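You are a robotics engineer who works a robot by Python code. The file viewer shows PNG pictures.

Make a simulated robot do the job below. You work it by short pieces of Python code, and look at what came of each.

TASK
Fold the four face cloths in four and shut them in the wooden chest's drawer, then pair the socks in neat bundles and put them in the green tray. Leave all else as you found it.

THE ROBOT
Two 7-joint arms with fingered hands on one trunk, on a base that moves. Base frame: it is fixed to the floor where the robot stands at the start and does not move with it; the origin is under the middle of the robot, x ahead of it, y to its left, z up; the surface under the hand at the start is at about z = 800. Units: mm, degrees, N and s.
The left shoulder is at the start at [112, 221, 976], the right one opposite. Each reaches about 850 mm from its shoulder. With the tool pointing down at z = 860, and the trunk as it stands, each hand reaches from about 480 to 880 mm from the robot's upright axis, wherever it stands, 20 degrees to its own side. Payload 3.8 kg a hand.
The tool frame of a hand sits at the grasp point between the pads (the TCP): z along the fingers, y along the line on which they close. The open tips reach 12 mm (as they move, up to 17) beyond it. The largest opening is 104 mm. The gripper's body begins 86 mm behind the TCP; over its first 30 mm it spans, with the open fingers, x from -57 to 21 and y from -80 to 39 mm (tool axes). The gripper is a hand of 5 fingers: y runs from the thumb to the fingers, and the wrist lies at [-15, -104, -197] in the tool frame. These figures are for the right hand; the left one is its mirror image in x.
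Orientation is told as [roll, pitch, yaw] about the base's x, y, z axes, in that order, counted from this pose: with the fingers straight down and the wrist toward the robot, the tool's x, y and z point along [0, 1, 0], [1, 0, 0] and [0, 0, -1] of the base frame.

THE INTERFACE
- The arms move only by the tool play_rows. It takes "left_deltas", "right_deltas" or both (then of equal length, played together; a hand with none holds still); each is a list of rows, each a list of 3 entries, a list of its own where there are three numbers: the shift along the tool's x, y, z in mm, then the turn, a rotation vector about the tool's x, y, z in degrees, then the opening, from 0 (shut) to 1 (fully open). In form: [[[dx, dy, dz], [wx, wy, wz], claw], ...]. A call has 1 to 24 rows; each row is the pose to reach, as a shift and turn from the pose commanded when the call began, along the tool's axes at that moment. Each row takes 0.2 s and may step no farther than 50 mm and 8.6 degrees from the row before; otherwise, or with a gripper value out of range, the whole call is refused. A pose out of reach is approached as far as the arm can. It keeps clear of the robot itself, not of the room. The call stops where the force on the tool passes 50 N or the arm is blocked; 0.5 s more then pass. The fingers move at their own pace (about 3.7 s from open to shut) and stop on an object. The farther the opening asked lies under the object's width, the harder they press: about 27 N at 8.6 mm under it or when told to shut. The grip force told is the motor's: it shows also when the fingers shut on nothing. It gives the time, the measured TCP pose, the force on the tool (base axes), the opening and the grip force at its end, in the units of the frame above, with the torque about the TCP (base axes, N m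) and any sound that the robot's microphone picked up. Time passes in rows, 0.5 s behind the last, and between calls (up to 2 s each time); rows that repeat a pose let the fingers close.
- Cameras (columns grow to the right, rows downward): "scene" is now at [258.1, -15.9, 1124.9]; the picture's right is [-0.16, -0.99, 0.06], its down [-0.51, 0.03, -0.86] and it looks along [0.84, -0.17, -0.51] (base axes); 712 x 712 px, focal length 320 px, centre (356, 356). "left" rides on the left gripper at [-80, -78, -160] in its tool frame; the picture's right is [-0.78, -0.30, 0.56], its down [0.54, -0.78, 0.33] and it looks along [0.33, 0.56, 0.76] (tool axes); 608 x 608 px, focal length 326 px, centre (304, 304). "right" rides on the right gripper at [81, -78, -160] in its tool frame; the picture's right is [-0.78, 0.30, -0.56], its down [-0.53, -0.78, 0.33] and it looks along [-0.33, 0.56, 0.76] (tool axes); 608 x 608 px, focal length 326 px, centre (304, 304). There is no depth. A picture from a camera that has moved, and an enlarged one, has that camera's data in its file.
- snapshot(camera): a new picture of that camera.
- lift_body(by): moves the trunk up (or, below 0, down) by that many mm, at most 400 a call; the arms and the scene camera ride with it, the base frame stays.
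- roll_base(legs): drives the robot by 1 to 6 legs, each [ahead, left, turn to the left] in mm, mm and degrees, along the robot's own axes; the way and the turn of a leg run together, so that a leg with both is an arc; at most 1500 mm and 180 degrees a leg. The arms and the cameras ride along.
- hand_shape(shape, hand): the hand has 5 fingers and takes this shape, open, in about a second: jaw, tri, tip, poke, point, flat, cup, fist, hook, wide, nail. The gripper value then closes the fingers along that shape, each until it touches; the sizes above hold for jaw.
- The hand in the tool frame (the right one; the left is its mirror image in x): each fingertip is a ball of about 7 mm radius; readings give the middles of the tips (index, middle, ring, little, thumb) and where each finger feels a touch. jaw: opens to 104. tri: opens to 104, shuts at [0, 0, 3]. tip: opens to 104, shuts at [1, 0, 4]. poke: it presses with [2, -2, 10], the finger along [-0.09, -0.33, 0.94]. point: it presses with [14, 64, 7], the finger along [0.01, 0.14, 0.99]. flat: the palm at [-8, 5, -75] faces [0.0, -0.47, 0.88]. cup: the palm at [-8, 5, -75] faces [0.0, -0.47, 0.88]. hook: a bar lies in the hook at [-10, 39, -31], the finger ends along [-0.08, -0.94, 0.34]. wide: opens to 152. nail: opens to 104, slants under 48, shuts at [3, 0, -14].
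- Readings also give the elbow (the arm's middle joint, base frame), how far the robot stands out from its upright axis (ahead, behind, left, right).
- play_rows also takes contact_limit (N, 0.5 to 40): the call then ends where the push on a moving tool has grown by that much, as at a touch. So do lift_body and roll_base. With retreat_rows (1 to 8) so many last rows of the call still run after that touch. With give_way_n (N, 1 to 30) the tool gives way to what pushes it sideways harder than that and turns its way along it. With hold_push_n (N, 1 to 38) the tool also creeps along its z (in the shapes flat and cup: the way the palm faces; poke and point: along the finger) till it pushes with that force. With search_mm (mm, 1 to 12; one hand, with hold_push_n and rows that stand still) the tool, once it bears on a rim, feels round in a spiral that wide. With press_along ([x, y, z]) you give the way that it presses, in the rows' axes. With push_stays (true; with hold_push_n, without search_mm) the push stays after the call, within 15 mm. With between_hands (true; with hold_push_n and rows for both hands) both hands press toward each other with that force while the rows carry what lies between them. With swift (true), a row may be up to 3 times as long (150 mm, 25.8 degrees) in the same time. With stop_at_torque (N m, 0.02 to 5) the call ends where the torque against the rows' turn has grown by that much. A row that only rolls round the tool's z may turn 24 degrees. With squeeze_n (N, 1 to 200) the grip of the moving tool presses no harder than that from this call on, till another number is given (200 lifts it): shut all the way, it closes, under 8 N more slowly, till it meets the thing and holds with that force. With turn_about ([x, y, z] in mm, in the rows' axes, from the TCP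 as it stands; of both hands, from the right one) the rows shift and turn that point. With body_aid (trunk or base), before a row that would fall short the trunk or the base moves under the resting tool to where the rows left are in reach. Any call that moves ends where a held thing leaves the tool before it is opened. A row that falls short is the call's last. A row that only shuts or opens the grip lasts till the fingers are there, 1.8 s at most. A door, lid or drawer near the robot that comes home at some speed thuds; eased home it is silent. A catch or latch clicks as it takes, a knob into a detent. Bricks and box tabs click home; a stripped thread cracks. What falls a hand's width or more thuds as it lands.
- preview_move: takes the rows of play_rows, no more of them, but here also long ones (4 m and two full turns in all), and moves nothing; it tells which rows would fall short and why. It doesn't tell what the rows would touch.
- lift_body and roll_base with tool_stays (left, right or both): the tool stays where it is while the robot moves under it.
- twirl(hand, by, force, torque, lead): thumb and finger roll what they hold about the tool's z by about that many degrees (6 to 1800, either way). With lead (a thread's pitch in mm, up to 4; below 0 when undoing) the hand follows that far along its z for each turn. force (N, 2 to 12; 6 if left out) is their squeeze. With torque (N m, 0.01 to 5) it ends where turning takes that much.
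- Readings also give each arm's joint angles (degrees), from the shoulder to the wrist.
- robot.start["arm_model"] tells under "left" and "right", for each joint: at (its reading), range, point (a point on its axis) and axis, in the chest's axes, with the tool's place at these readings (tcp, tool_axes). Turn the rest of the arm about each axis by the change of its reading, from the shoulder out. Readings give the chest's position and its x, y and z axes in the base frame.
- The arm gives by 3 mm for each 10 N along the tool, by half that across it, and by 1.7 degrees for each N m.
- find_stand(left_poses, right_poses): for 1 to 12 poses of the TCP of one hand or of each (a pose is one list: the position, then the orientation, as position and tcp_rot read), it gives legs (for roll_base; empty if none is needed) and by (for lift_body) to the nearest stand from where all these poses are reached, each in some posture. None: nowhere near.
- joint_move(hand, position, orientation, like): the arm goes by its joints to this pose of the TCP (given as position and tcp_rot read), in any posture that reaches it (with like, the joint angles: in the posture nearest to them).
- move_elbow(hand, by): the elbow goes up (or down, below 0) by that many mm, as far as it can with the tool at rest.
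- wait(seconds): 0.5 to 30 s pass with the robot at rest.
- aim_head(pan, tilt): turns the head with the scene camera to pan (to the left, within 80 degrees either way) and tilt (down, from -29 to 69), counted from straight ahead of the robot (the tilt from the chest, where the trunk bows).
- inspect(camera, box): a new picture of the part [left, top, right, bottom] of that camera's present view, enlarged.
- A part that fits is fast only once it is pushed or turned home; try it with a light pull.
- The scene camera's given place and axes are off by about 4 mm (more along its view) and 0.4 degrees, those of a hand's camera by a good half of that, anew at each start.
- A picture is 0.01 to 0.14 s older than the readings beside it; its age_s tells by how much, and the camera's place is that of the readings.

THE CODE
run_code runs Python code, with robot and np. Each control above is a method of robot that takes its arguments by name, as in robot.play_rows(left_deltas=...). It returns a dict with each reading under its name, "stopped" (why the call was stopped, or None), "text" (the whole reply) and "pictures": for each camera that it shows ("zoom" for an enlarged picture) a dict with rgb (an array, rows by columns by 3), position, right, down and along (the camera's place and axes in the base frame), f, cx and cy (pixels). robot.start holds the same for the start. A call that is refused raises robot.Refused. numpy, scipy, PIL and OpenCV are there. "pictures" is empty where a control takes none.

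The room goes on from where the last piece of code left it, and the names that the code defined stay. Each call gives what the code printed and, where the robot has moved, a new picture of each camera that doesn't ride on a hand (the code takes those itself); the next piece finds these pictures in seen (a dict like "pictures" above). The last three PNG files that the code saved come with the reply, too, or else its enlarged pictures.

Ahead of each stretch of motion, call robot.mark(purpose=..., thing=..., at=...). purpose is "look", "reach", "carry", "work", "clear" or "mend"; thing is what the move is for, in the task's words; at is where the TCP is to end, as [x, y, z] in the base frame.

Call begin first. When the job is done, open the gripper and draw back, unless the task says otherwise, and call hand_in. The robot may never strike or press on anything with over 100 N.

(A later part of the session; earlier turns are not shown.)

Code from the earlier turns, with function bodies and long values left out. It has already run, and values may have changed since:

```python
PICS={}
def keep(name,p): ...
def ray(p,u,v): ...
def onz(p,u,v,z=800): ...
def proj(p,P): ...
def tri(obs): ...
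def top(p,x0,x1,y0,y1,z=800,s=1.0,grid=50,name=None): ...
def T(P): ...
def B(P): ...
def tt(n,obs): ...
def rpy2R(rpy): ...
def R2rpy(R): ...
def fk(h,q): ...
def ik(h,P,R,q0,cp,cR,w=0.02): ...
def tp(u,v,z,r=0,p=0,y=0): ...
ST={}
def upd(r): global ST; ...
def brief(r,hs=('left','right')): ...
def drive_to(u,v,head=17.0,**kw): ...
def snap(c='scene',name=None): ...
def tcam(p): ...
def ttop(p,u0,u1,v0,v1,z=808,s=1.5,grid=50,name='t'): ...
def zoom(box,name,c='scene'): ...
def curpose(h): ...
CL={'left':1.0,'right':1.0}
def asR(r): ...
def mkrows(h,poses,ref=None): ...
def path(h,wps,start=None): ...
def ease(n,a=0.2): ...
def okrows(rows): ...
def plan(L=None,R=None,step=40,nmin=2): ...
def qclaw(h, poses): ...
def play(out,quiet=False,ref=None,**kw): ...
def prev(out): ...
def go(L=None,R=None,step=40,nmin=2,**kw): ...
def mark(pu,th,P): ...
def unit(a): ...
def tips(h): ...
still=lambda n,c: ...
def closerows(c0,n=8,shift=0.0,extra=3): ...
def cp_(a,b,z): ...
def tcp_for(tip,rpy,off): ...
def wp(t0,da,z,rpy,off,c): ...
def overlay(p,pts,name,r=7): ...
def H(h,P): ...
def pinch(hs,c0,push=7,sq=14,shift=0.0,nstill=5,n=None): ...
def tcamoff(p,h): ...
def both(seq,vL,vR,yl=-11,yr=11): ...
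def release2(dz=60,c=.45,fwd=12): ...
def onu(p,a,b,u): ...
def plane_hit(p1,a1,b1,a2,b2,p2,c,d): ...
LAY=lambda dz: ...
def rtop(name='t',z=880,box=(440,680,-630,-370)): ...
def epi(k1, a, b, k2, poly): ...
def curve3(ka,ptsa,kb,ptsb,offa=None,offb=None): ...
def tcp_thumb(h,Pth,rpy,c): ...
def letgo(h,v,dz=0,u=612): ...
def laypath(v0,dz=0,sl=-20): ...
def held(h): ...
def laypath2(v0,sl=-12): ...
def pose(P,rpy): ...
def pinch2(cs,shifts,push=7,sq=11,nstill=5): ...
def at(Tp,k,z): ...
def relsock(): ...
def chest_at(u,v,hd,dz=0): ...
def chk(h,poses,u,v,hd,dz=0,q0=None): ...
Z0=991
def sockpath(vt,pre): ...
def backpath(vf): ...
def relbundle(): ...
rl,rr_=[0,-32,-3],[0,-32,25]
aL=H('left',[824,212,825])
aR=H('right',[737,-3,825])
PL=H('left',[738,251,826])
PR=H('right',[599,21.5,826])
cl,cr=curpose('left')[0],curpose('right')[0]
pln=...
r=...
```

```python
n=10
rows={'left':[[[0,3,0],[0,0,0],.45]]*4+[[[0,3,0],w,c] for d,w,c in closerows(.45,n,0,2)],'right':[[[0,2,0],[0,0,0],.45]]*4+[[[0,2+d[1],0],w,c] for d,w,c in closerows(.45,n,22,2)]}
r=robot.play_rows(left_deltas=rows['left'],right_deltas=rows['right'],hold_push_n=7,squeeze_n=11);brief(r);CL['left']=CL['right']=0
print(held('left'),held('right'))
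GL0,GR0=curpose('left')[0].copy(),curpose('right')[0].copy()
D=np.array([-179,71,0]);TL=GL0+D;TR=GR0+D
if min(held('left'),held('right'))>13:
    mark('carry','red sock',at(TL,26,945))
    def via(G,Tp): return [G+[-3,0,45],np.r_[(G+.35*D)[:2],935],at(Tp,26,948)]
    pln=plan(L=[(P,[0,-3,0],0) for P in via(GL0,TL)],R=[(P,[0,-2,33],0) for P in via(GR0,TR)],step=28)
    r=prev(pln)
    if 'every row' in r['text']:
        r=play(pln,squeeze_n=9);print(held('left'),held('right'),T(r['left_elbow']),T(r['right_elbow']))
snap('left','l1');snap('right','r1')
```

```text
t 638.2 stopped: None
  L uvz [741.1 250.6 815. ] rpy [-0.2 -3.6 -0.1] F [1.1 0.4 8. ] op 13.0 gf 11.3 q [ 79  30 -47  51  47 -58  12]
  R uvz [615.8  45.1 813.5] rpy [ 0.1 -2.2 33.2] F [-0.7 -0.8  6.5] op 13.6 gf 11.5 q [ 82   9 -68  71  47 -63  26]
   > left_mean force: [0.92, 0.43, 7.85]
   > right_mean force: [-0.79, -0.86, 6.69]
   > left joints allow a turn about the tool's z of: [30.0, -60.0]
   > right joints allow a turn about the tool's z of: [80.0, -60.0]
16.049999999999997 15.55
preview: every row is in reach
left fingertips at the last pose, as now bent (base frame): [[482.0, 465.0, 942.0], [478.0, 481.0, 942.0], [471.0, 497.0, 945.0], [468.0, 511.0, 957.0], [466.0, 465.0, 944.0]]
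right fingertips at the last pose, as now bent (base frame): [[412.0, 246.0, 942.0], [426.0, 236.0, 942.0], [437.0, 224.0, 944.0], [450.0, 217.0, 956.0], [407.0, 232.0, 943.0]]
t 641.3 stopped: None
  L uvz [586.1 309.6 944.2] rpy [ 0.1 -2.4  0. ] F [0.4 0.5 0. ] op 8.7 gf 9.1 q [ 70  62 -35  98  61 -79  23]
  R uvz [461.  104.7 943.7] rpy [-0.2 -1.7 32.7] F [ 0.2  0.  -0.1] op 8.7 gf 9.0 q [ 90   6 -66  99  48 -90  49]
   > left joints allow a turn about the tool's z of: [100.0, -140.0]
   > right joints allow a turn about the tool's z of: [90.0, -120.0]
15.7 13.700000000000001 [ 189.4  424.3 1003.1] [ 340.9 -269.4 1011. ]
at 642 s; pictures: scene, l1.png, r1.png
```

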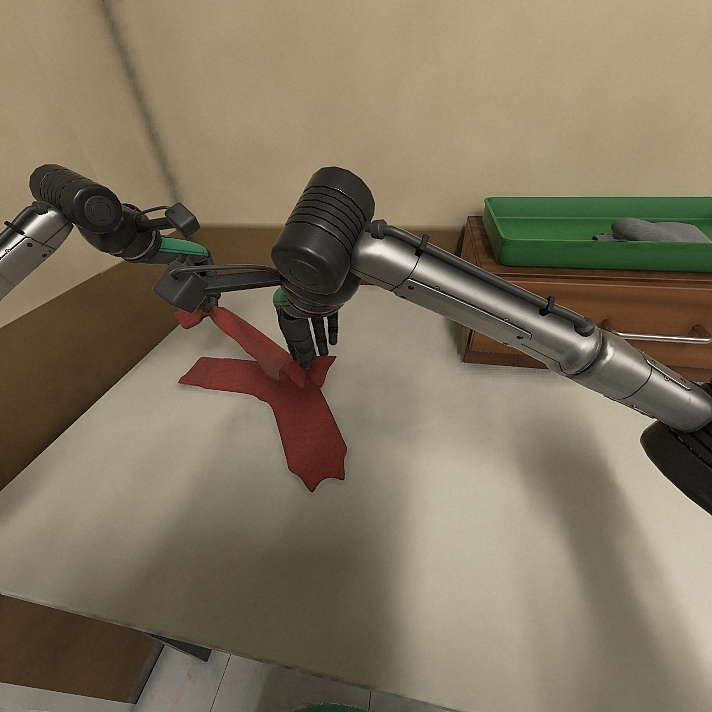

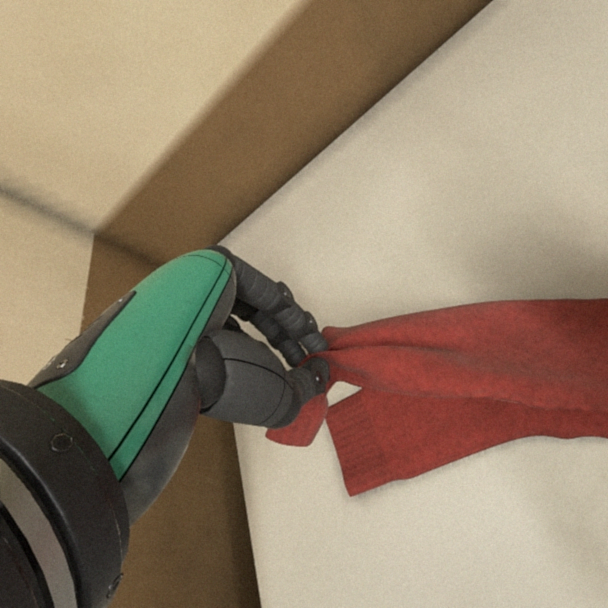

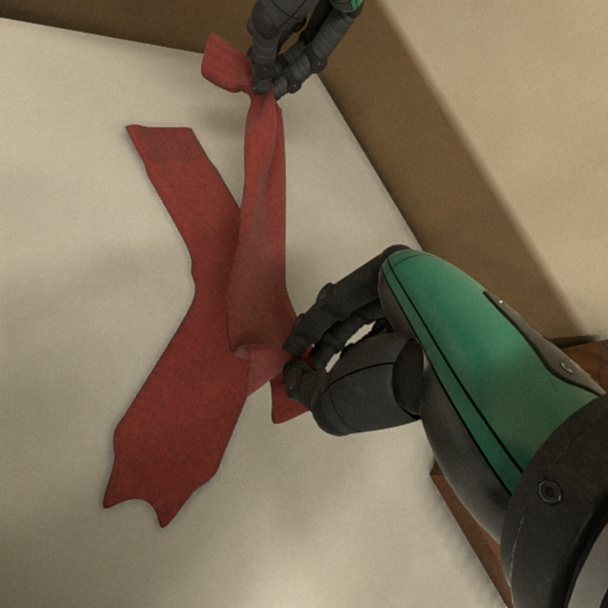

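```python
seq=[(26,918),(25,895),(16,863),(6,842),(1,832)]
mark('carry','red sock',at(TL,1,832))
pln=plan(L=[(at(TL,k,z),[0,-3,0],0) for k,z in seq],R=[(at(TR,k,z-1),[0,-2,33],0) for k,z in seq],step=18)
r=prev(pln)
if 'every row' in r['text']:
    r=play(pln);print(T(r['left_elbow']),T(r['right_elbow']))
    snap('left','l1');snap('right','r1')
```

```text
preview: every row is in reach
left fingertips at the last pose, as now bent (base frame): [[456.0, 469.0, 829.0], [452.0, 484.0, 830.0], [443.0, 500.0, 832.0], [440.0, 515.0, 844.0], [440.0, 469.0, 831.0]]
right fingertips at the last pose, as now bent (base frame): [[387.0, 250.0, 828.0], [400.0, 239.0, 828.0], [410.0, 227.0, 831.0], [423.0, 218.0, 843.0], [381.0, 236.0, 831.0]]
t 643.7 stopped: None
  L uvz [563.3 321.5 831.7] rpy [ 0.1 -2.9  0.1] F [0.3 0.6 0.2] op 8.7 gf 8.8 q [ 52  70 -36 103  58 -61  28]
  R uvz [437.8 115.5 830.7] rpy [ 0.4 -1.8 33.2] F [ 0.2 -0.1  0.2] op 8.4 gf 8.8 q [ 80   8 -76 103  37 -81  55]
   > left joints allow a turn about the tool's z of: [130.0, -170.0]
   > right joints allow a turn about the tool's z of: [90.0, -140.0]
[138.6 442.7 991.8] [ 323.6 -278.9  954.9]
at 644 s; pictures: scene, l1.png, r1.png
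```

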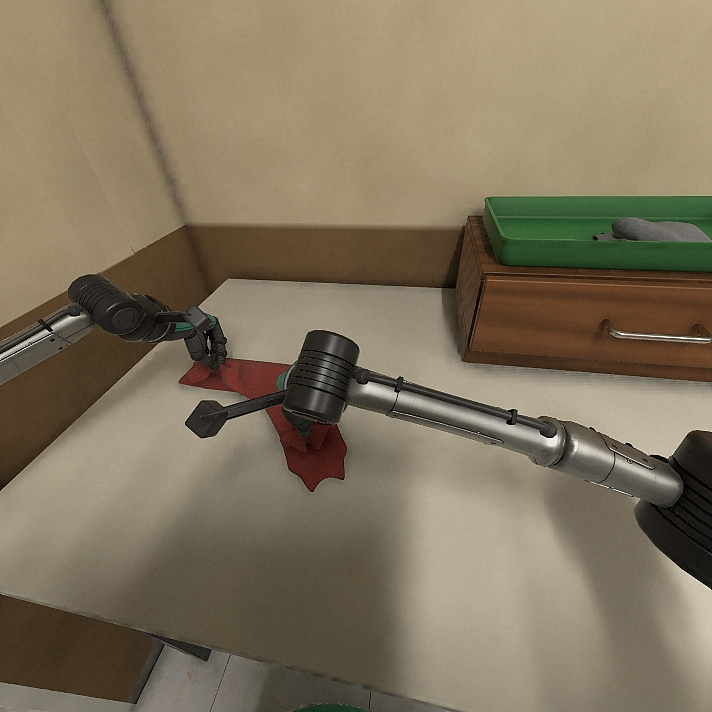

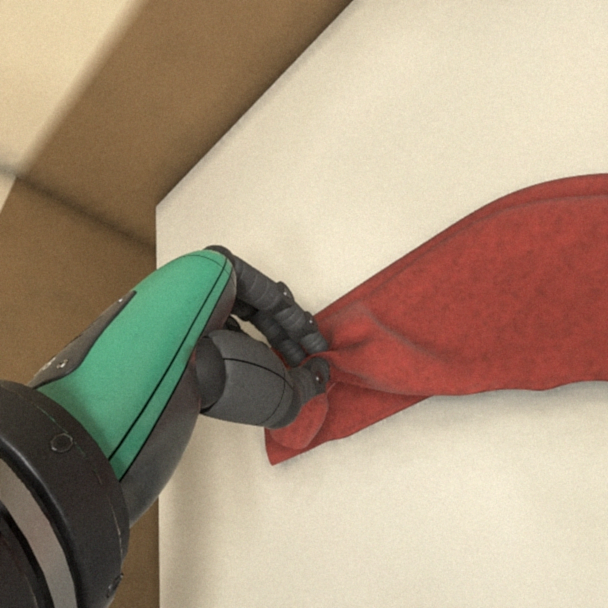

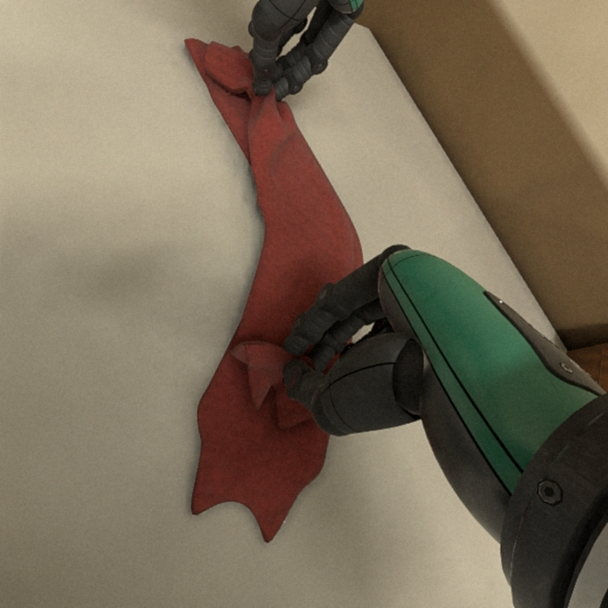

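```python
mark('clear','red sock',curpose('left')[0]+[0,0,68])
r=relsock()
Pp=H('right',[546,185,828]);mark('reach','red socks',Pp)
pln=plan(L=[([625,372,905],[0,-4,2],.6),([650,385,905],[0,-5,3],.6)],R=[(Pp+[-40,-30,60],[0,-2,50],.55),(Pp+[-2,-2,22],[0,-2,61],.55),(Pp+[0,0,6],[0,-2,61],.55)],step=32)
r=prev(pln)
if 'every row' in r['text']:
    r=play(pln);print(T(r['left_elbow']),T(r['right_elbow']))
    snap('left','l1');snap('right','r1')
    ttop(tcamoff(PICS['r1'],'right'),340,660,0,400,z=809,s=2,grid=20,name='t1')
```

```text
t 646.5 stopped: None
  L uvz [563.1 321.5 899.8] rpy [ 0.1 -2.8  0. ] F [0.3 0.4 0.1] op 63.2 gf 0.1 q [ 61  70 -35 104  63 -70  26]
  R uvz [418.1 102.7 899.5] rpy [ 0.3 -1.8 33.2] F [0.1 0.1 0.2] op 60.1 gf 0.1 q [ 85   8 -71 109  43 -90  56]
   > left joints allow a turn about the tool's z of: [110.0, -170.0]
   > right joints allow a turn about the tool's z of: [110.0, -160.0]
preview: every row is in reach
left fingertips at the last pose, as now bent (base frame): [[547.0, 565.0, 905.0], [541.0, 581.0, 905.0], [536.0, 597.0, 909.0], [531.0, 612.0, 921.0], [473.0, 545.0, 899.0]]
right fingertips at the last pose, as now bent (base frame): [[465.0, 384.0, 829.0], [482.0, 380.0, 829.0], [498.0, 377.0, 833.0], [514.0, 376.0, 845.0], [455.0, 307.0, 827.0]]
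t 648.3 stopped: None
  L uvz [649.5 384.9 905.2] rpy [ 0.  -4.9  3.1] F [0.1 0.5 0. ] op 63.2 gf 0.1 q [ 72  56 -37  76  58 -68  10]
  R uvz [544.5 194.6 831.6] rpy [-0.4 -2.  60.9] F [ 0.2 -0.2  0.3] op 57.4 gf 0.1 q [ 94  -9 -83  56  74 -53   4]
   > left joints allow a turn about the tool's z of: [60.0, -110.0]
   > right joints allow a turn about the tool's z of: [60.0, -30.0]
[214.  406.3 994.1] [ 333.5 -191.8 1021.9]
at 648 s; pictures: scene, l1.png, r1.png, t1.png
```

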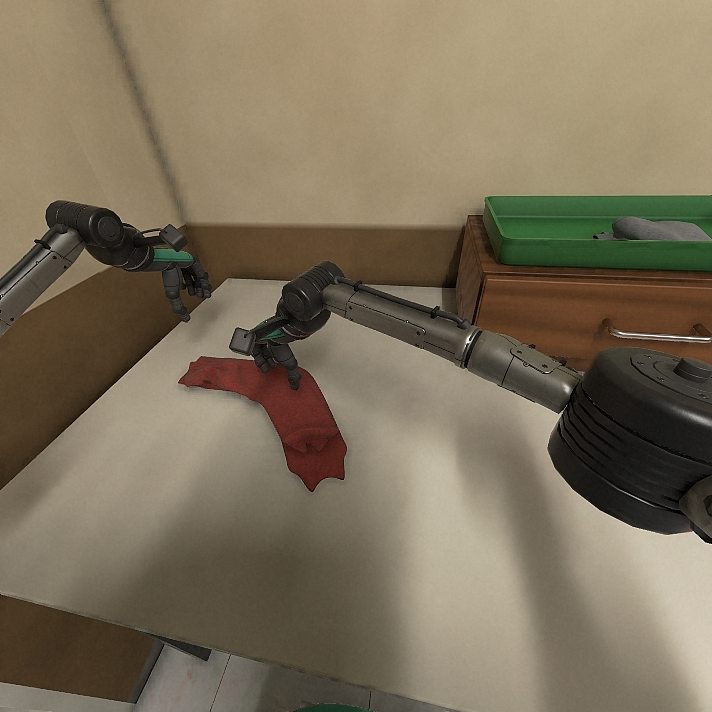

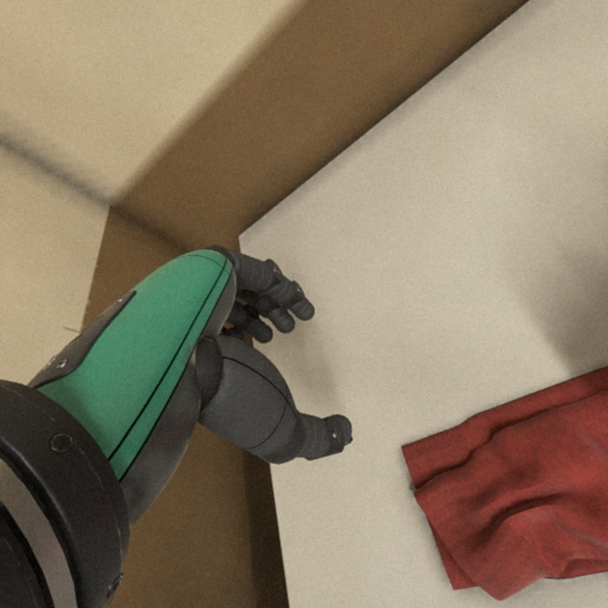

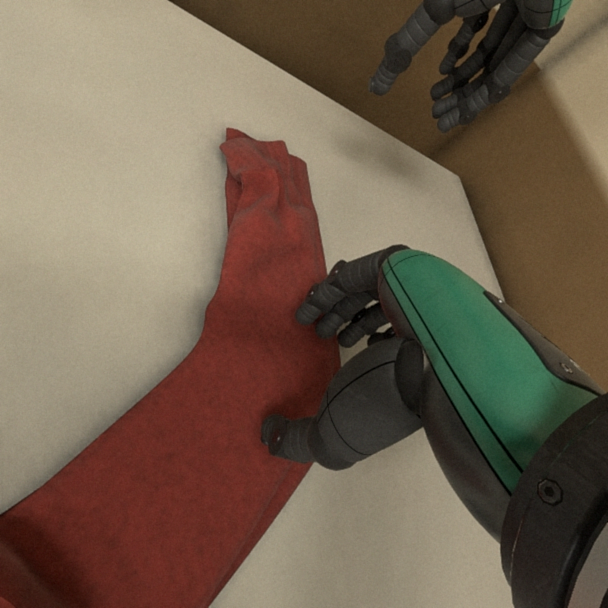

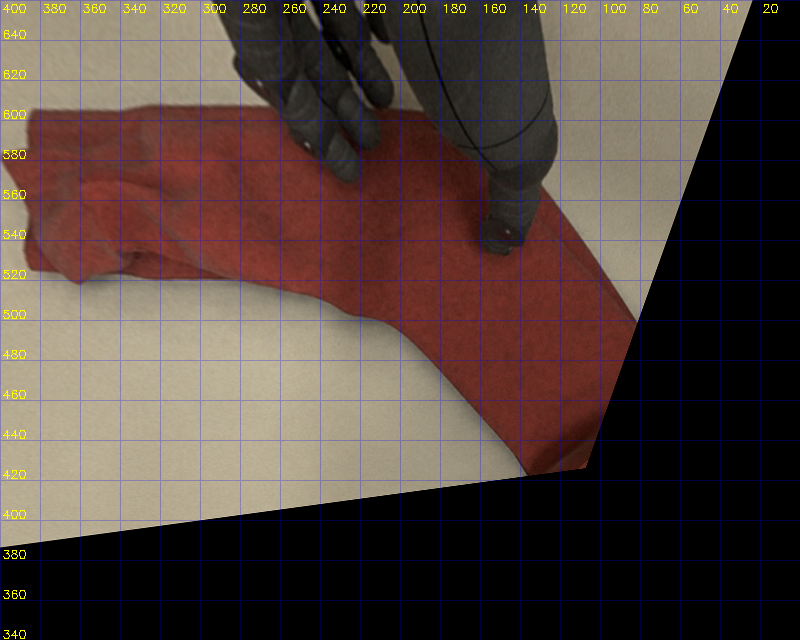

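```python
mark('reach','red socks',H('right',[546,185,818]))
r=pinch2({'right':.55},{},push=8,sq=11)
if held('right')>17.5:
    Pe=H('right',[520,-15,1080]);mark('carry','red socks',Pe)
    pln=plan(R=[(H('right',[542,186,870]),[0,-2,61],0),(H('right',[528,160,960]),[-10,-2,63],0),(H('right',[520,100,1038]),[-20,-2,68],0),(Pe,[-28,-2,76],0)],step=30)
    r=prev(pln)
    if 'every row' in r['text']:
        r=play(pln,squeeze_n=10);print(held('right'),T(r['right_elbow']))
snap('right','r1');zoom([50,220,330,500],'rz','right')
```

```text
t 653.0 stopped: None
  R uvz [544.6 195.8 815.7] rpy [-0.2 -2.5 60.9] F [1.  0.6 7.8] op 15.8 gf 11.3 q [ 92  -9 -83  55  73 -51   4]
   > left_mean force: [0.2, 0.52, 0.18]
   > right_mean force: [0.28, 0.36, 5.85]
   > right joints allow a turn about the tool's z of: [60.0, -30.0]
   right [[6.0, 13.7, 2.8], [-10.8, 13.8, 2.5], [-26.7, 9.6, 1.5], [-43.3, 11.2, -12.4], [1.0, -6.5, 1.7]]
preview: every row is in reach
right fingertips at the last pose, as now bent (base frame): [[492.0, 161.0, 1068.0], [507.0, 162.0, 1076.0], [521.0, 158.0, 1085.0], [529.0, 160.0, 1104.0], [497.0, 140.0, 1072.0]]
t 656.7 stopped: None
  R uvz [ 518.2   -4.1 1073.5] rpy [-28.   -1.6  76.1] F [ 0.3 -0.1 -0.2] op 9.3 gf 10.1 q [118  29 -76 100  83 -68  -8]
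   > right joints allow a turn about the tool's z of: [190.0, -140.0]
19.1 [ 312.3 -384.1 1142.1]
at 658 s; pictures: scene, r1.png, rz.png
```

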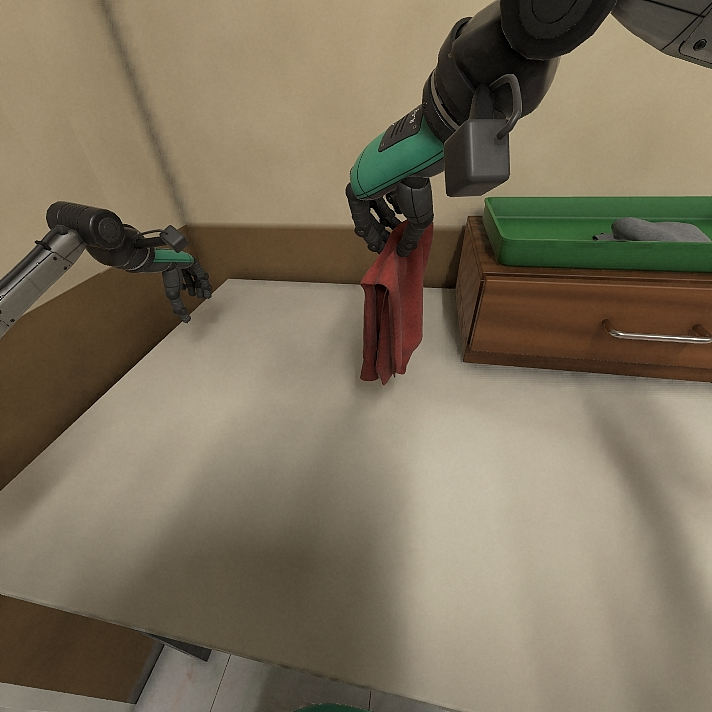

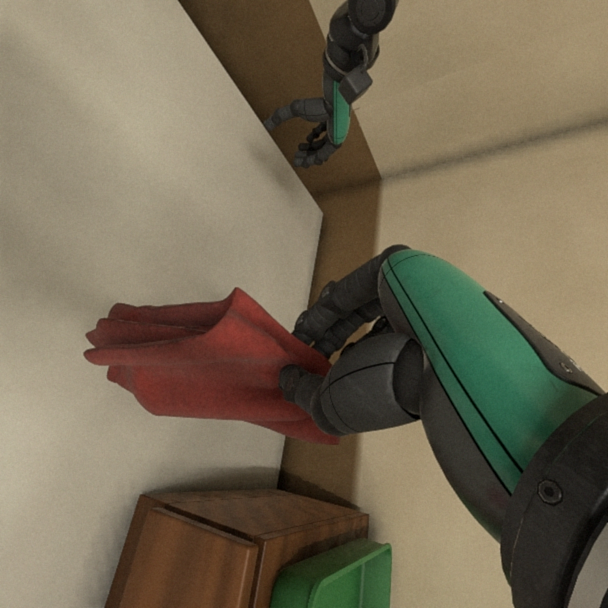

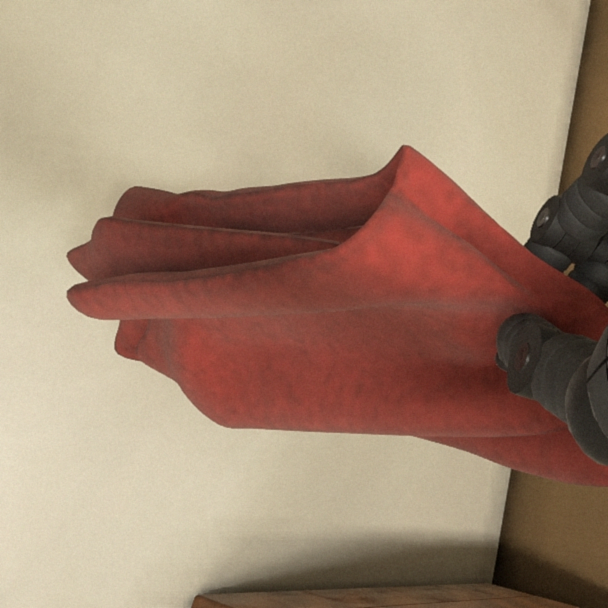

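```python
zoom([310,210,490,390],'z1')
mark('carry','red socks',[410,10,1200])
r=upd(robot.lift_body(by=125))
r=drive_to(-40,-280,head=47);brief(r)
r=upd(robot.aim_head(pan=-28,tilt=30));print(T(ST['chest position']),T(ST['right_elbow']))
snap('right','r1')
```

```text
base uv [ -40.4 -278.2] 47.2
t 661.9 stopped: None
  L uvz [ 327.3  434.6 1029.1] rpy [-0.2 -5.1 33.1] F [-0.   0.6  0.2] op 63.2 gf 0.0 q [ 64  40 -23  61  44 -71   0]
  R uvz [ 408.4   31.5 1198.4] rpy [-27.9  -1.6 106.1] F [ 0.1 -0.  -0.2] op 9.3 gf 10.6 q [ 90  19 -55  92  68 -80 -19]
[ -45.3 -282.9 1207.6] [ 382.4 -374.1 1198. ]
at 664 s; pictures: scene, z1.png, r1.png
```

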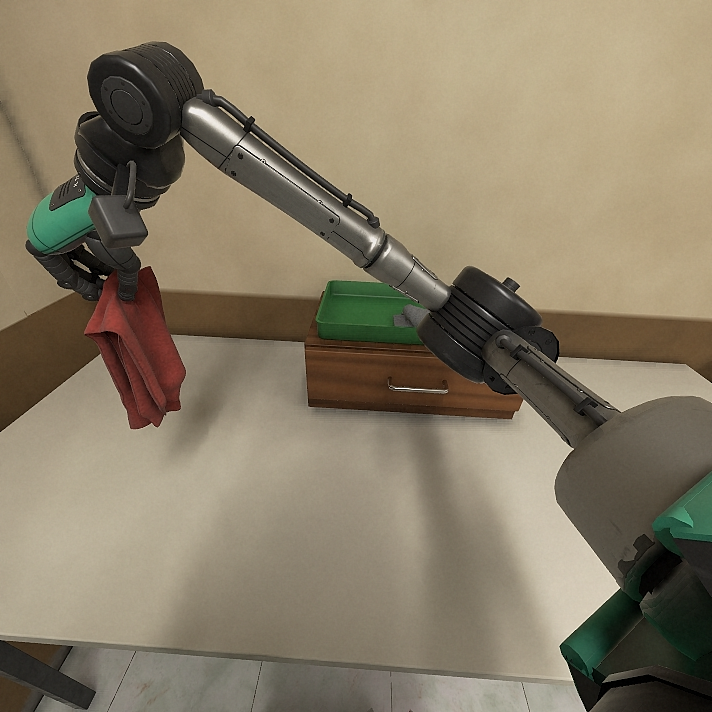

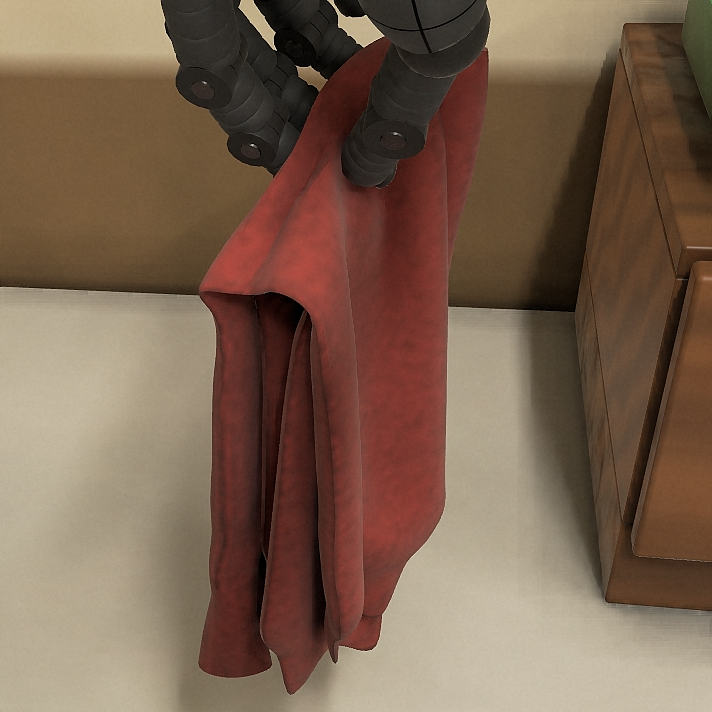

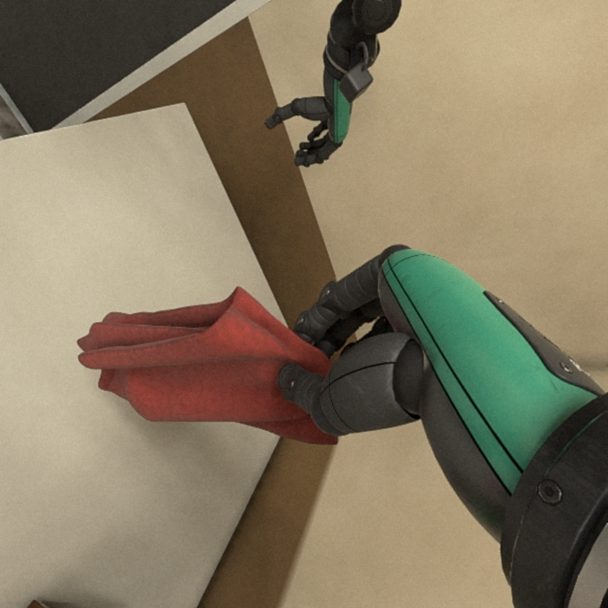

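```python
W=[(H('right',P),rp_,0) for P,rp_ in [([570,-30,1212],[-32,-2,98]),([700,-85,1210],[-38,-2,92]),([747,-150,1195],[-38,-2,90]),([756,-200,1176],[-35,-2,90]),([758,-245,1152],[-31,-2,90]),([758,-298,1120],[-30,-2,90]),([758,-350,1088],[-30,-2,90]),([758,-383,1066],[-30,-2,90])]]
mark('carry','red socks',W[-1][0])
pln=plan(R=W,step=26);r=prev(pln)
if 'every row' in r['text']:
    r=play(pln)
    snap('right','r1');zoom([300,240,480,390],'z1');zoom([140,130,380,370],'rz','right')
```

```text
preview: every row is in reach
right fingertips at the last pose, as now bent (base frame): [[824.0, -123.0, 1058.0], [838.0, -121.0, 1066.0], [851.0, -122.0, 1077.0], [858.0, -118.0, 1095.0], [832.0, -142.0, 1060.0]]
t 671.6 stopped: None
  R uvz [ 754.8 -372.4 1063.4] rpy [-30.   -2.2  89.9] F [0.3 0.  0.1] op 8.7 gf 9.7 q [ 70  57 -38  58  90 -68 -80]
   > right joints allow a turn about the tool's z of: [210.0, -30.0]
at 672 s; pictures: scene, r1.png, z1.png, rz.png
```

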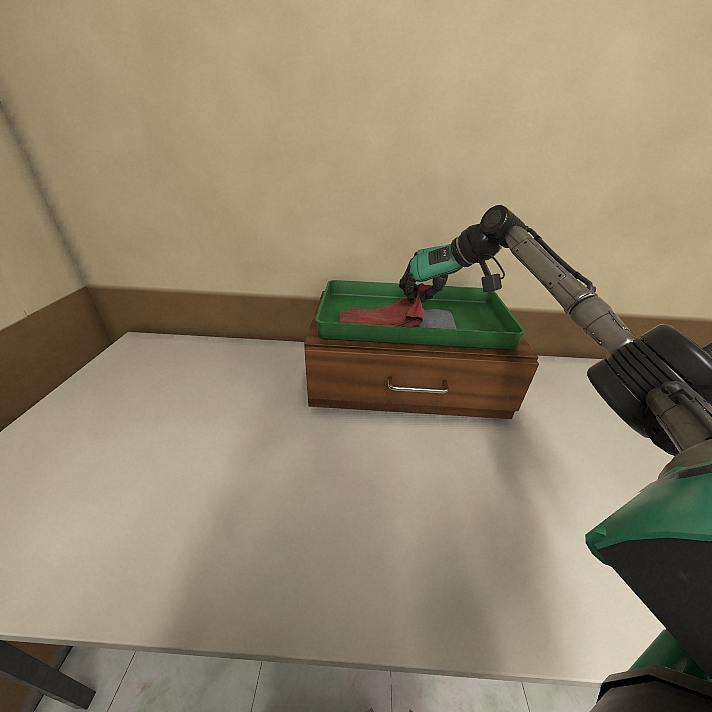

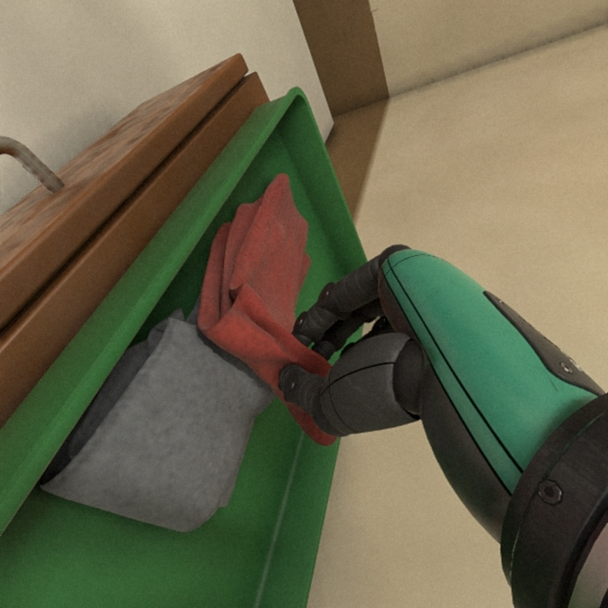

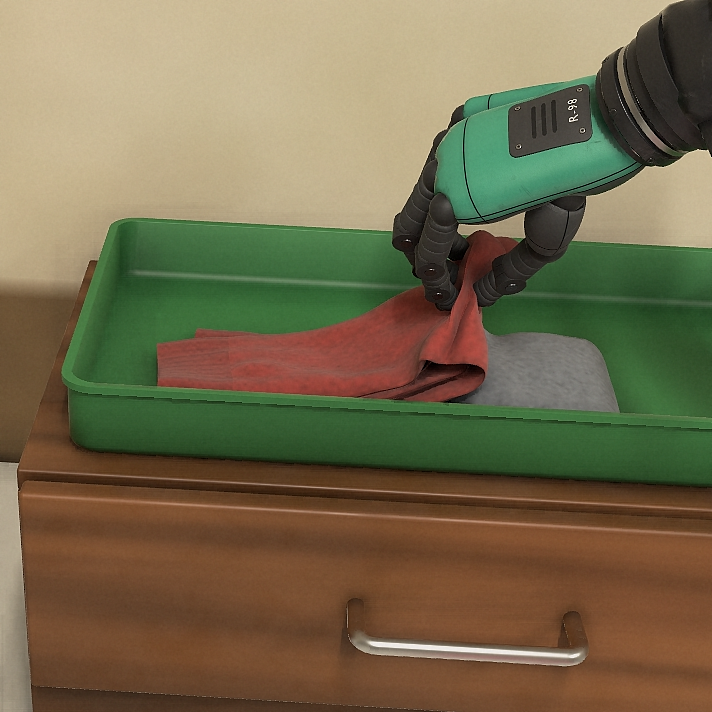

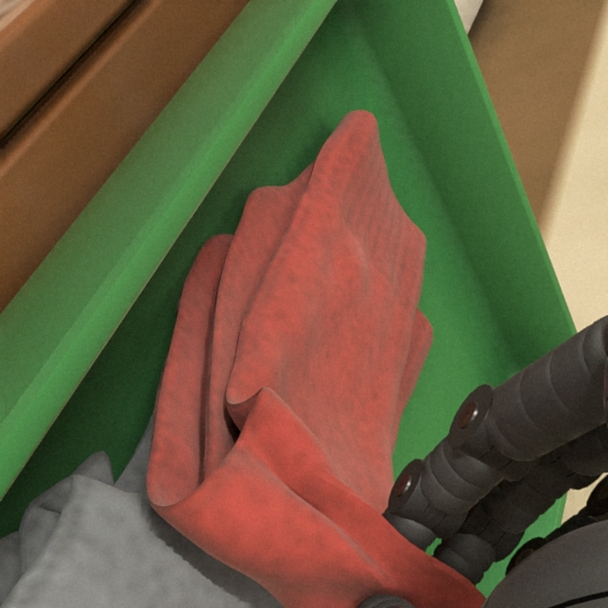

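```python
vf=-234
W=[(H('right',[758,vf+dv,Z0+h]),[-30,p_,90],0) for dv,h,p_ in [(-115,76,2),(-72,73,7),(-30,62,12),(-6,51,15),(0,43,16)]]
mark('work','red socks',W[-1][0])
pln=plan(R=W,step=20);r=prev(pln)
if 'every row' in r['text']:
    r=play(pln)
    snap('right','r1');zoom([300,240,480,390],'z1');zoom([80,230,400,550],'rz','right')
```

```text
preview: every row is in reach
right fingertips at the last pose, as now bent (base frame): [[782.0, 14.0, 1021.0], [795.0, 21.0, 1030.0], [807.0, 23.0, 1042.0], [812.0, 32.0, 1059.0], [790.0, -2.0, 1031.0]]
t 674.1 stopped: None
  R uvz [ 755.4 -224.5 1031.2] rpy [-30.2  16.4  90. ] F [ 0.3 -0.1  0.4] op 8.7 gf 10.0 q [ 83  32 -53  44  65 -70 -69]
   > right joints allow a turn about the tool's z of: [150.0, -10.0]
at 674 s; pictures: scene, r1.png, z1.png, rz.png
```

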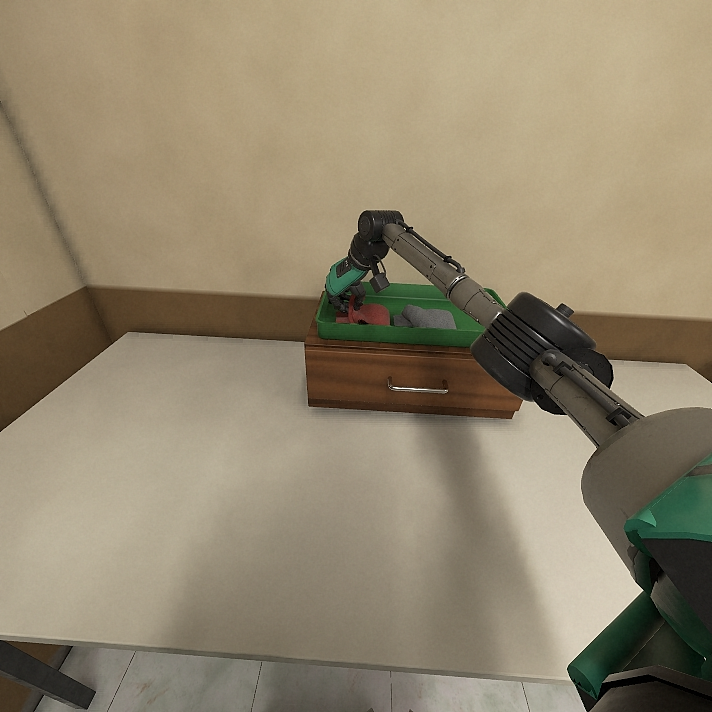

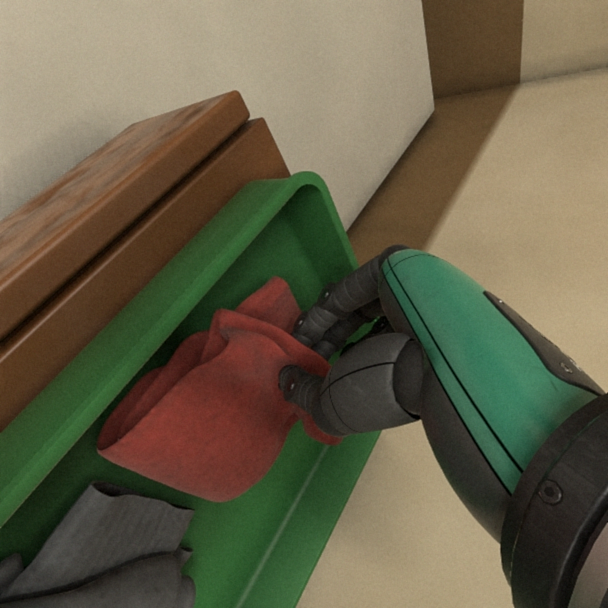

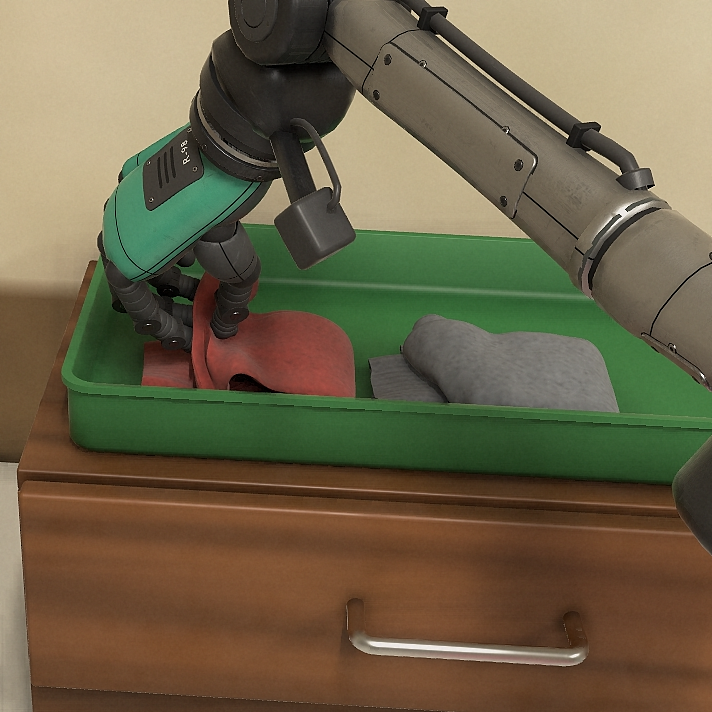

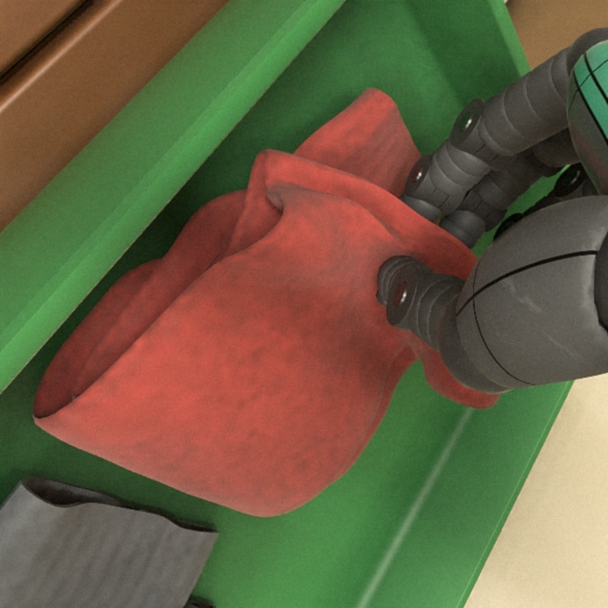

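```python
zoom([300,240,480,390],'z1')
snap('right','r1')
print(curpose('right') if True else '')
```

```text
(array([ 755.4, -224.5, 1031.2]), array([[-0.9,  0. ,  0.5],
       [-0.1,  1. , -0.2],
       [-0.5, -0.3, -0.8]]))
at 674 s; pictures: z1.png, r1.png
```

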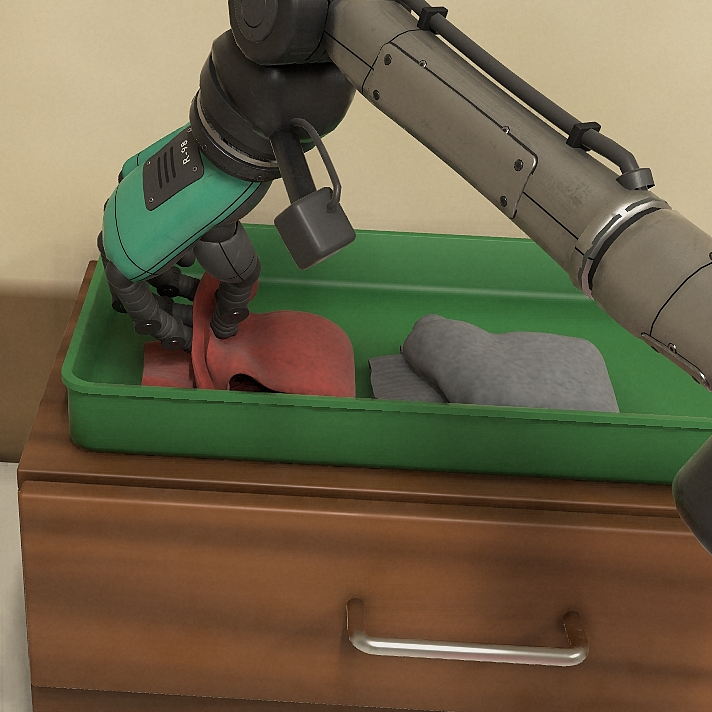

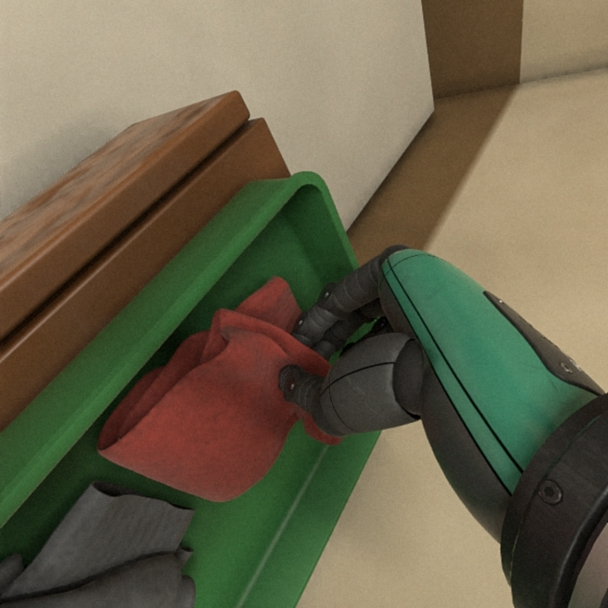

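```python
P,Ra=curpose('right');out={'right':[]}
for dv,dz,c in [(3,0,.19),(8,0,.25),(14,0,.31),(20,2,.31),(26,6,.31),(31,12,.31),(36,22,.35),(40,42,.40),(42,66,.45),(42,88,.45)]:
    out['right'].append((P+[-dz*.25,dv,dz],Ra,c))
mark('clear','red socks',out['right'][-1][0])
r=play(out)
zoom([300,240,480,390],'z1')
snap('right','r1')
```

```text
t 676.9 stopped: None
  R uvz [ 732.4 -183.7 1119.3] rpy [-30.2  16.5  90.1] F [0.3 0.  0.1] op 45.0 gf 0.1 q [ 94  27 -55  42  65 -78 -64]
   > right joints allow a turn about the tool's z of: [150.0, -10.0]
at 677 s; pictures: scene, z1.png, r1.png
```

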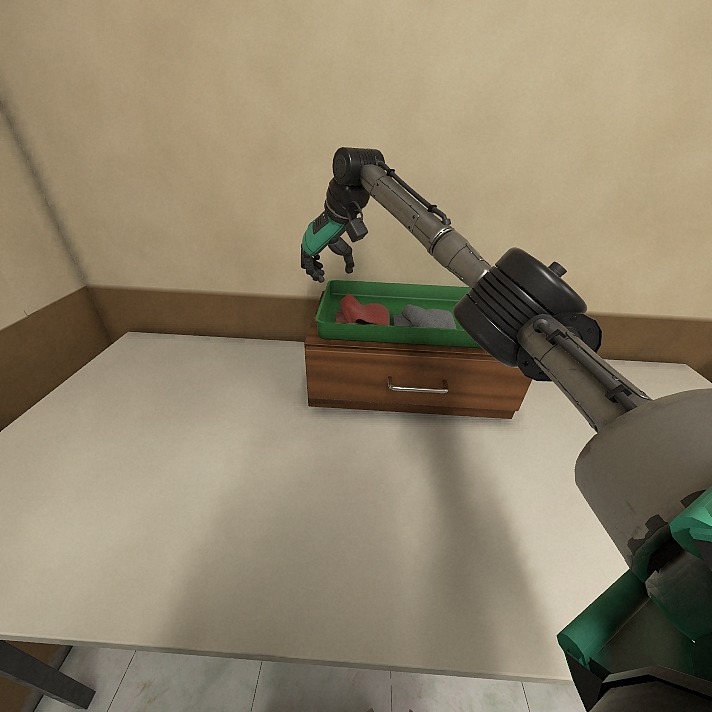

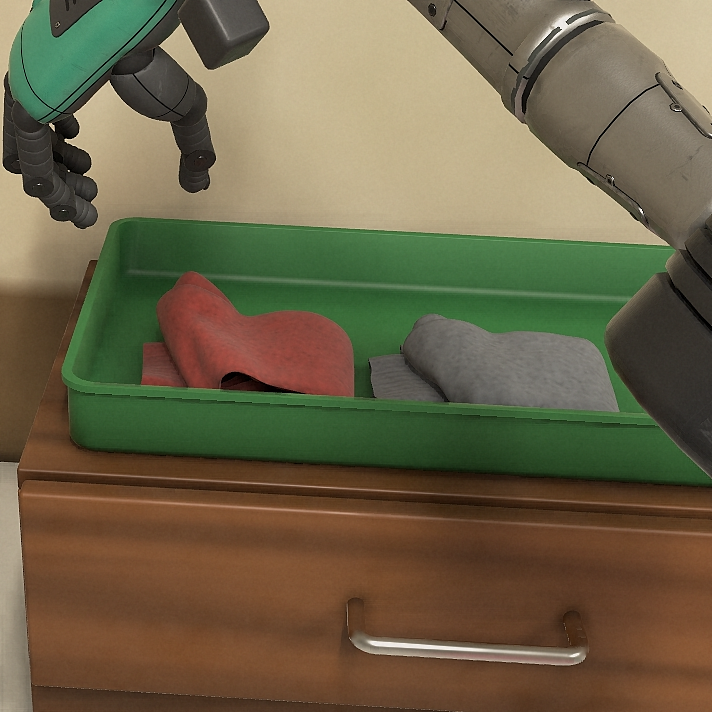

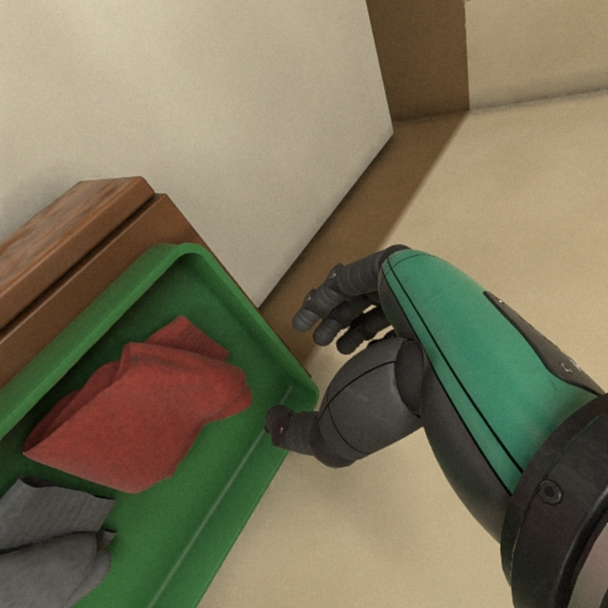

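```python
zoom([330,280,400,350],'z1')
zoom([0,280,300,580],'z2','right')
zoom([385,285,465,365],'z3')
```

```text
at 677 s; pictures: z1.png, z2.png, z3.png
```

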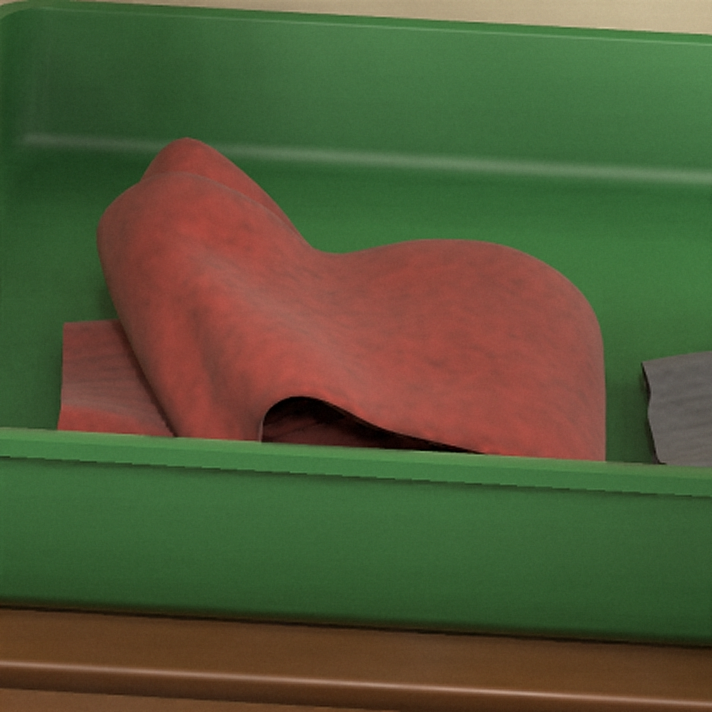

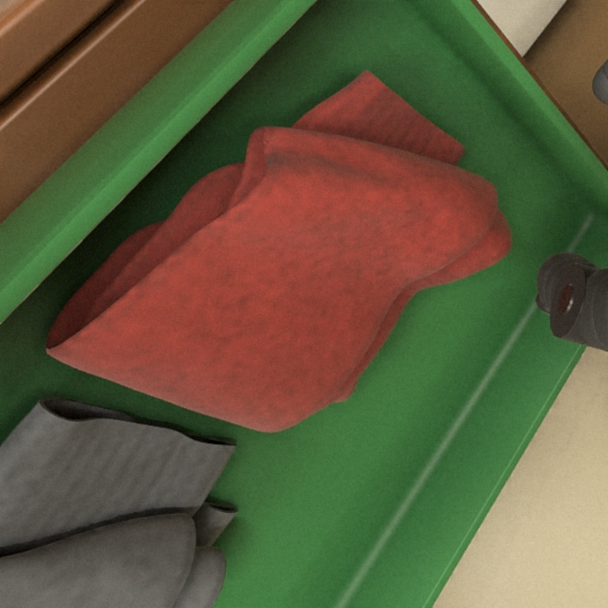

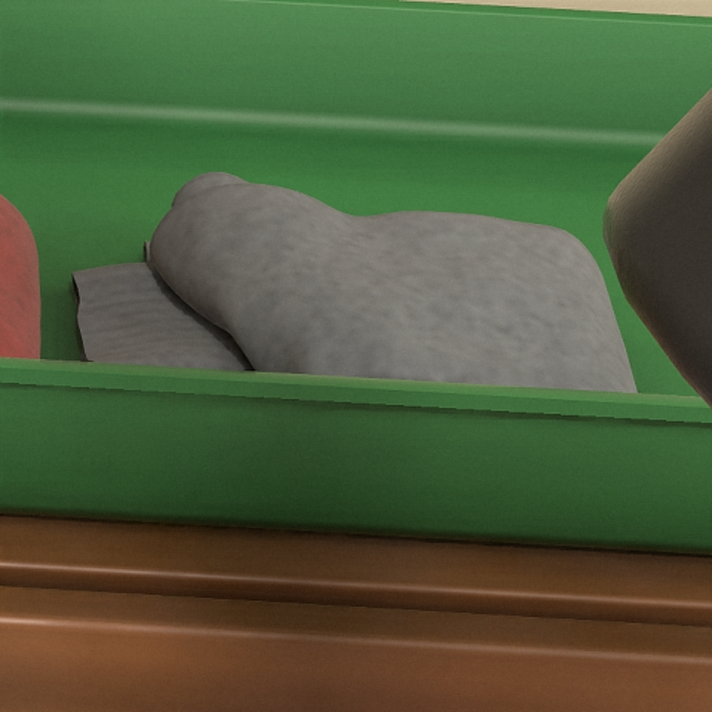

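```python
for tgt in [([580,-190,1125],[-25,12,75],1.0),([560,-200,1120],[-15,8,70],1.0)]:
    pl=plan(R=[tgt])
    r=prev(pl); print(r['text'] if r else None)
print(ST.get('right_elbow'), T(ST['right_elbow']))
```

```text
preview: every row is in reach
right fingertips at the last pose, as now bent (base frame): [[606.0, 18.0, 1113.0], [622.0, 19.0, 1120.0], [635.0, 23.0, 1130.0], [643.0, 28.0, 1146.0], [613.0, -42.0, 1129.0]]
every row is in reach
right fingertips at the last pose, as now bent (base frame): [[606.0, 18.0, 1113.0], [622.0, 19.0, 1120.0], [635.0, 23.0, 1130.0], [643.0, 28.0, 1146.0], [613.0, -42.0, 1129.0]]
preview: every row is in reach
right fingertips at the last pose, as now bent (base frame): [[591.0, 4.0, 1111.0], [608.0, 2.0, 1115.0], [623.0, 4.0, 1123.0], [634.0, 7.0, 1138.0], [594.0, -58.0, 1122.0]]
every row is in reach
right fingertips at the last pose, as now bent (base frame): [[591.0, 4.0, 1111.0], [608.0, 2.0, 1115.0], [623.0, 4.0, 1123.0], [634.0, 7.0, 1138.0], [594.0, -58.0, 1122.0]]
[493.9, -280.2, 1214.0] [ 390.4 -412.4 1214. ]
at 677 s; pictures: scene
```

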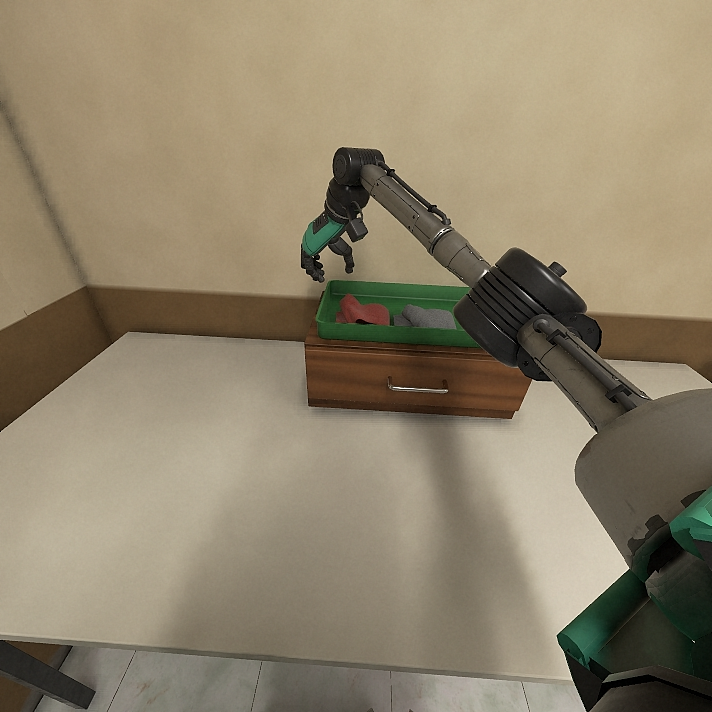

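```python
tgt=([560,-170,1125],[-15,8,70],1.0)
pl=plan(R=[tgt]); r=prev(pl)
if 'every row' in r['text']:
    mark('clear','red socks',tgt[0])
    r=play(pl)
    snap('right','r1')
    zoom([290,240,560,510],'z1')
    snap('left','l1')
```

```text
preview: every row is in reach
right fingertips at the last pose, as now bent (base frame): [[583.0, 32.0, 1116.0], [599.0, 31.0, 1120.0], [615.0, 32.0, 1128.0], [625.0, 36.0, 1143.0], [585.0, -29.0, 1127.0]]
t 678.4 stopped: None
  R uvz [ 560.9 -169.  1125.6] rpy [-14.9   7.6  70.2] F [ 0.1 -0.   0.1] op 98.3 gf 0.1 q [ 82  42 -50  91  66 -91  -7]
   > right joints allow a turn about the tool's z of: [160.0, -80.0]
at 678 s; pictures: scene, r1.png, z1.png, l1.png
```

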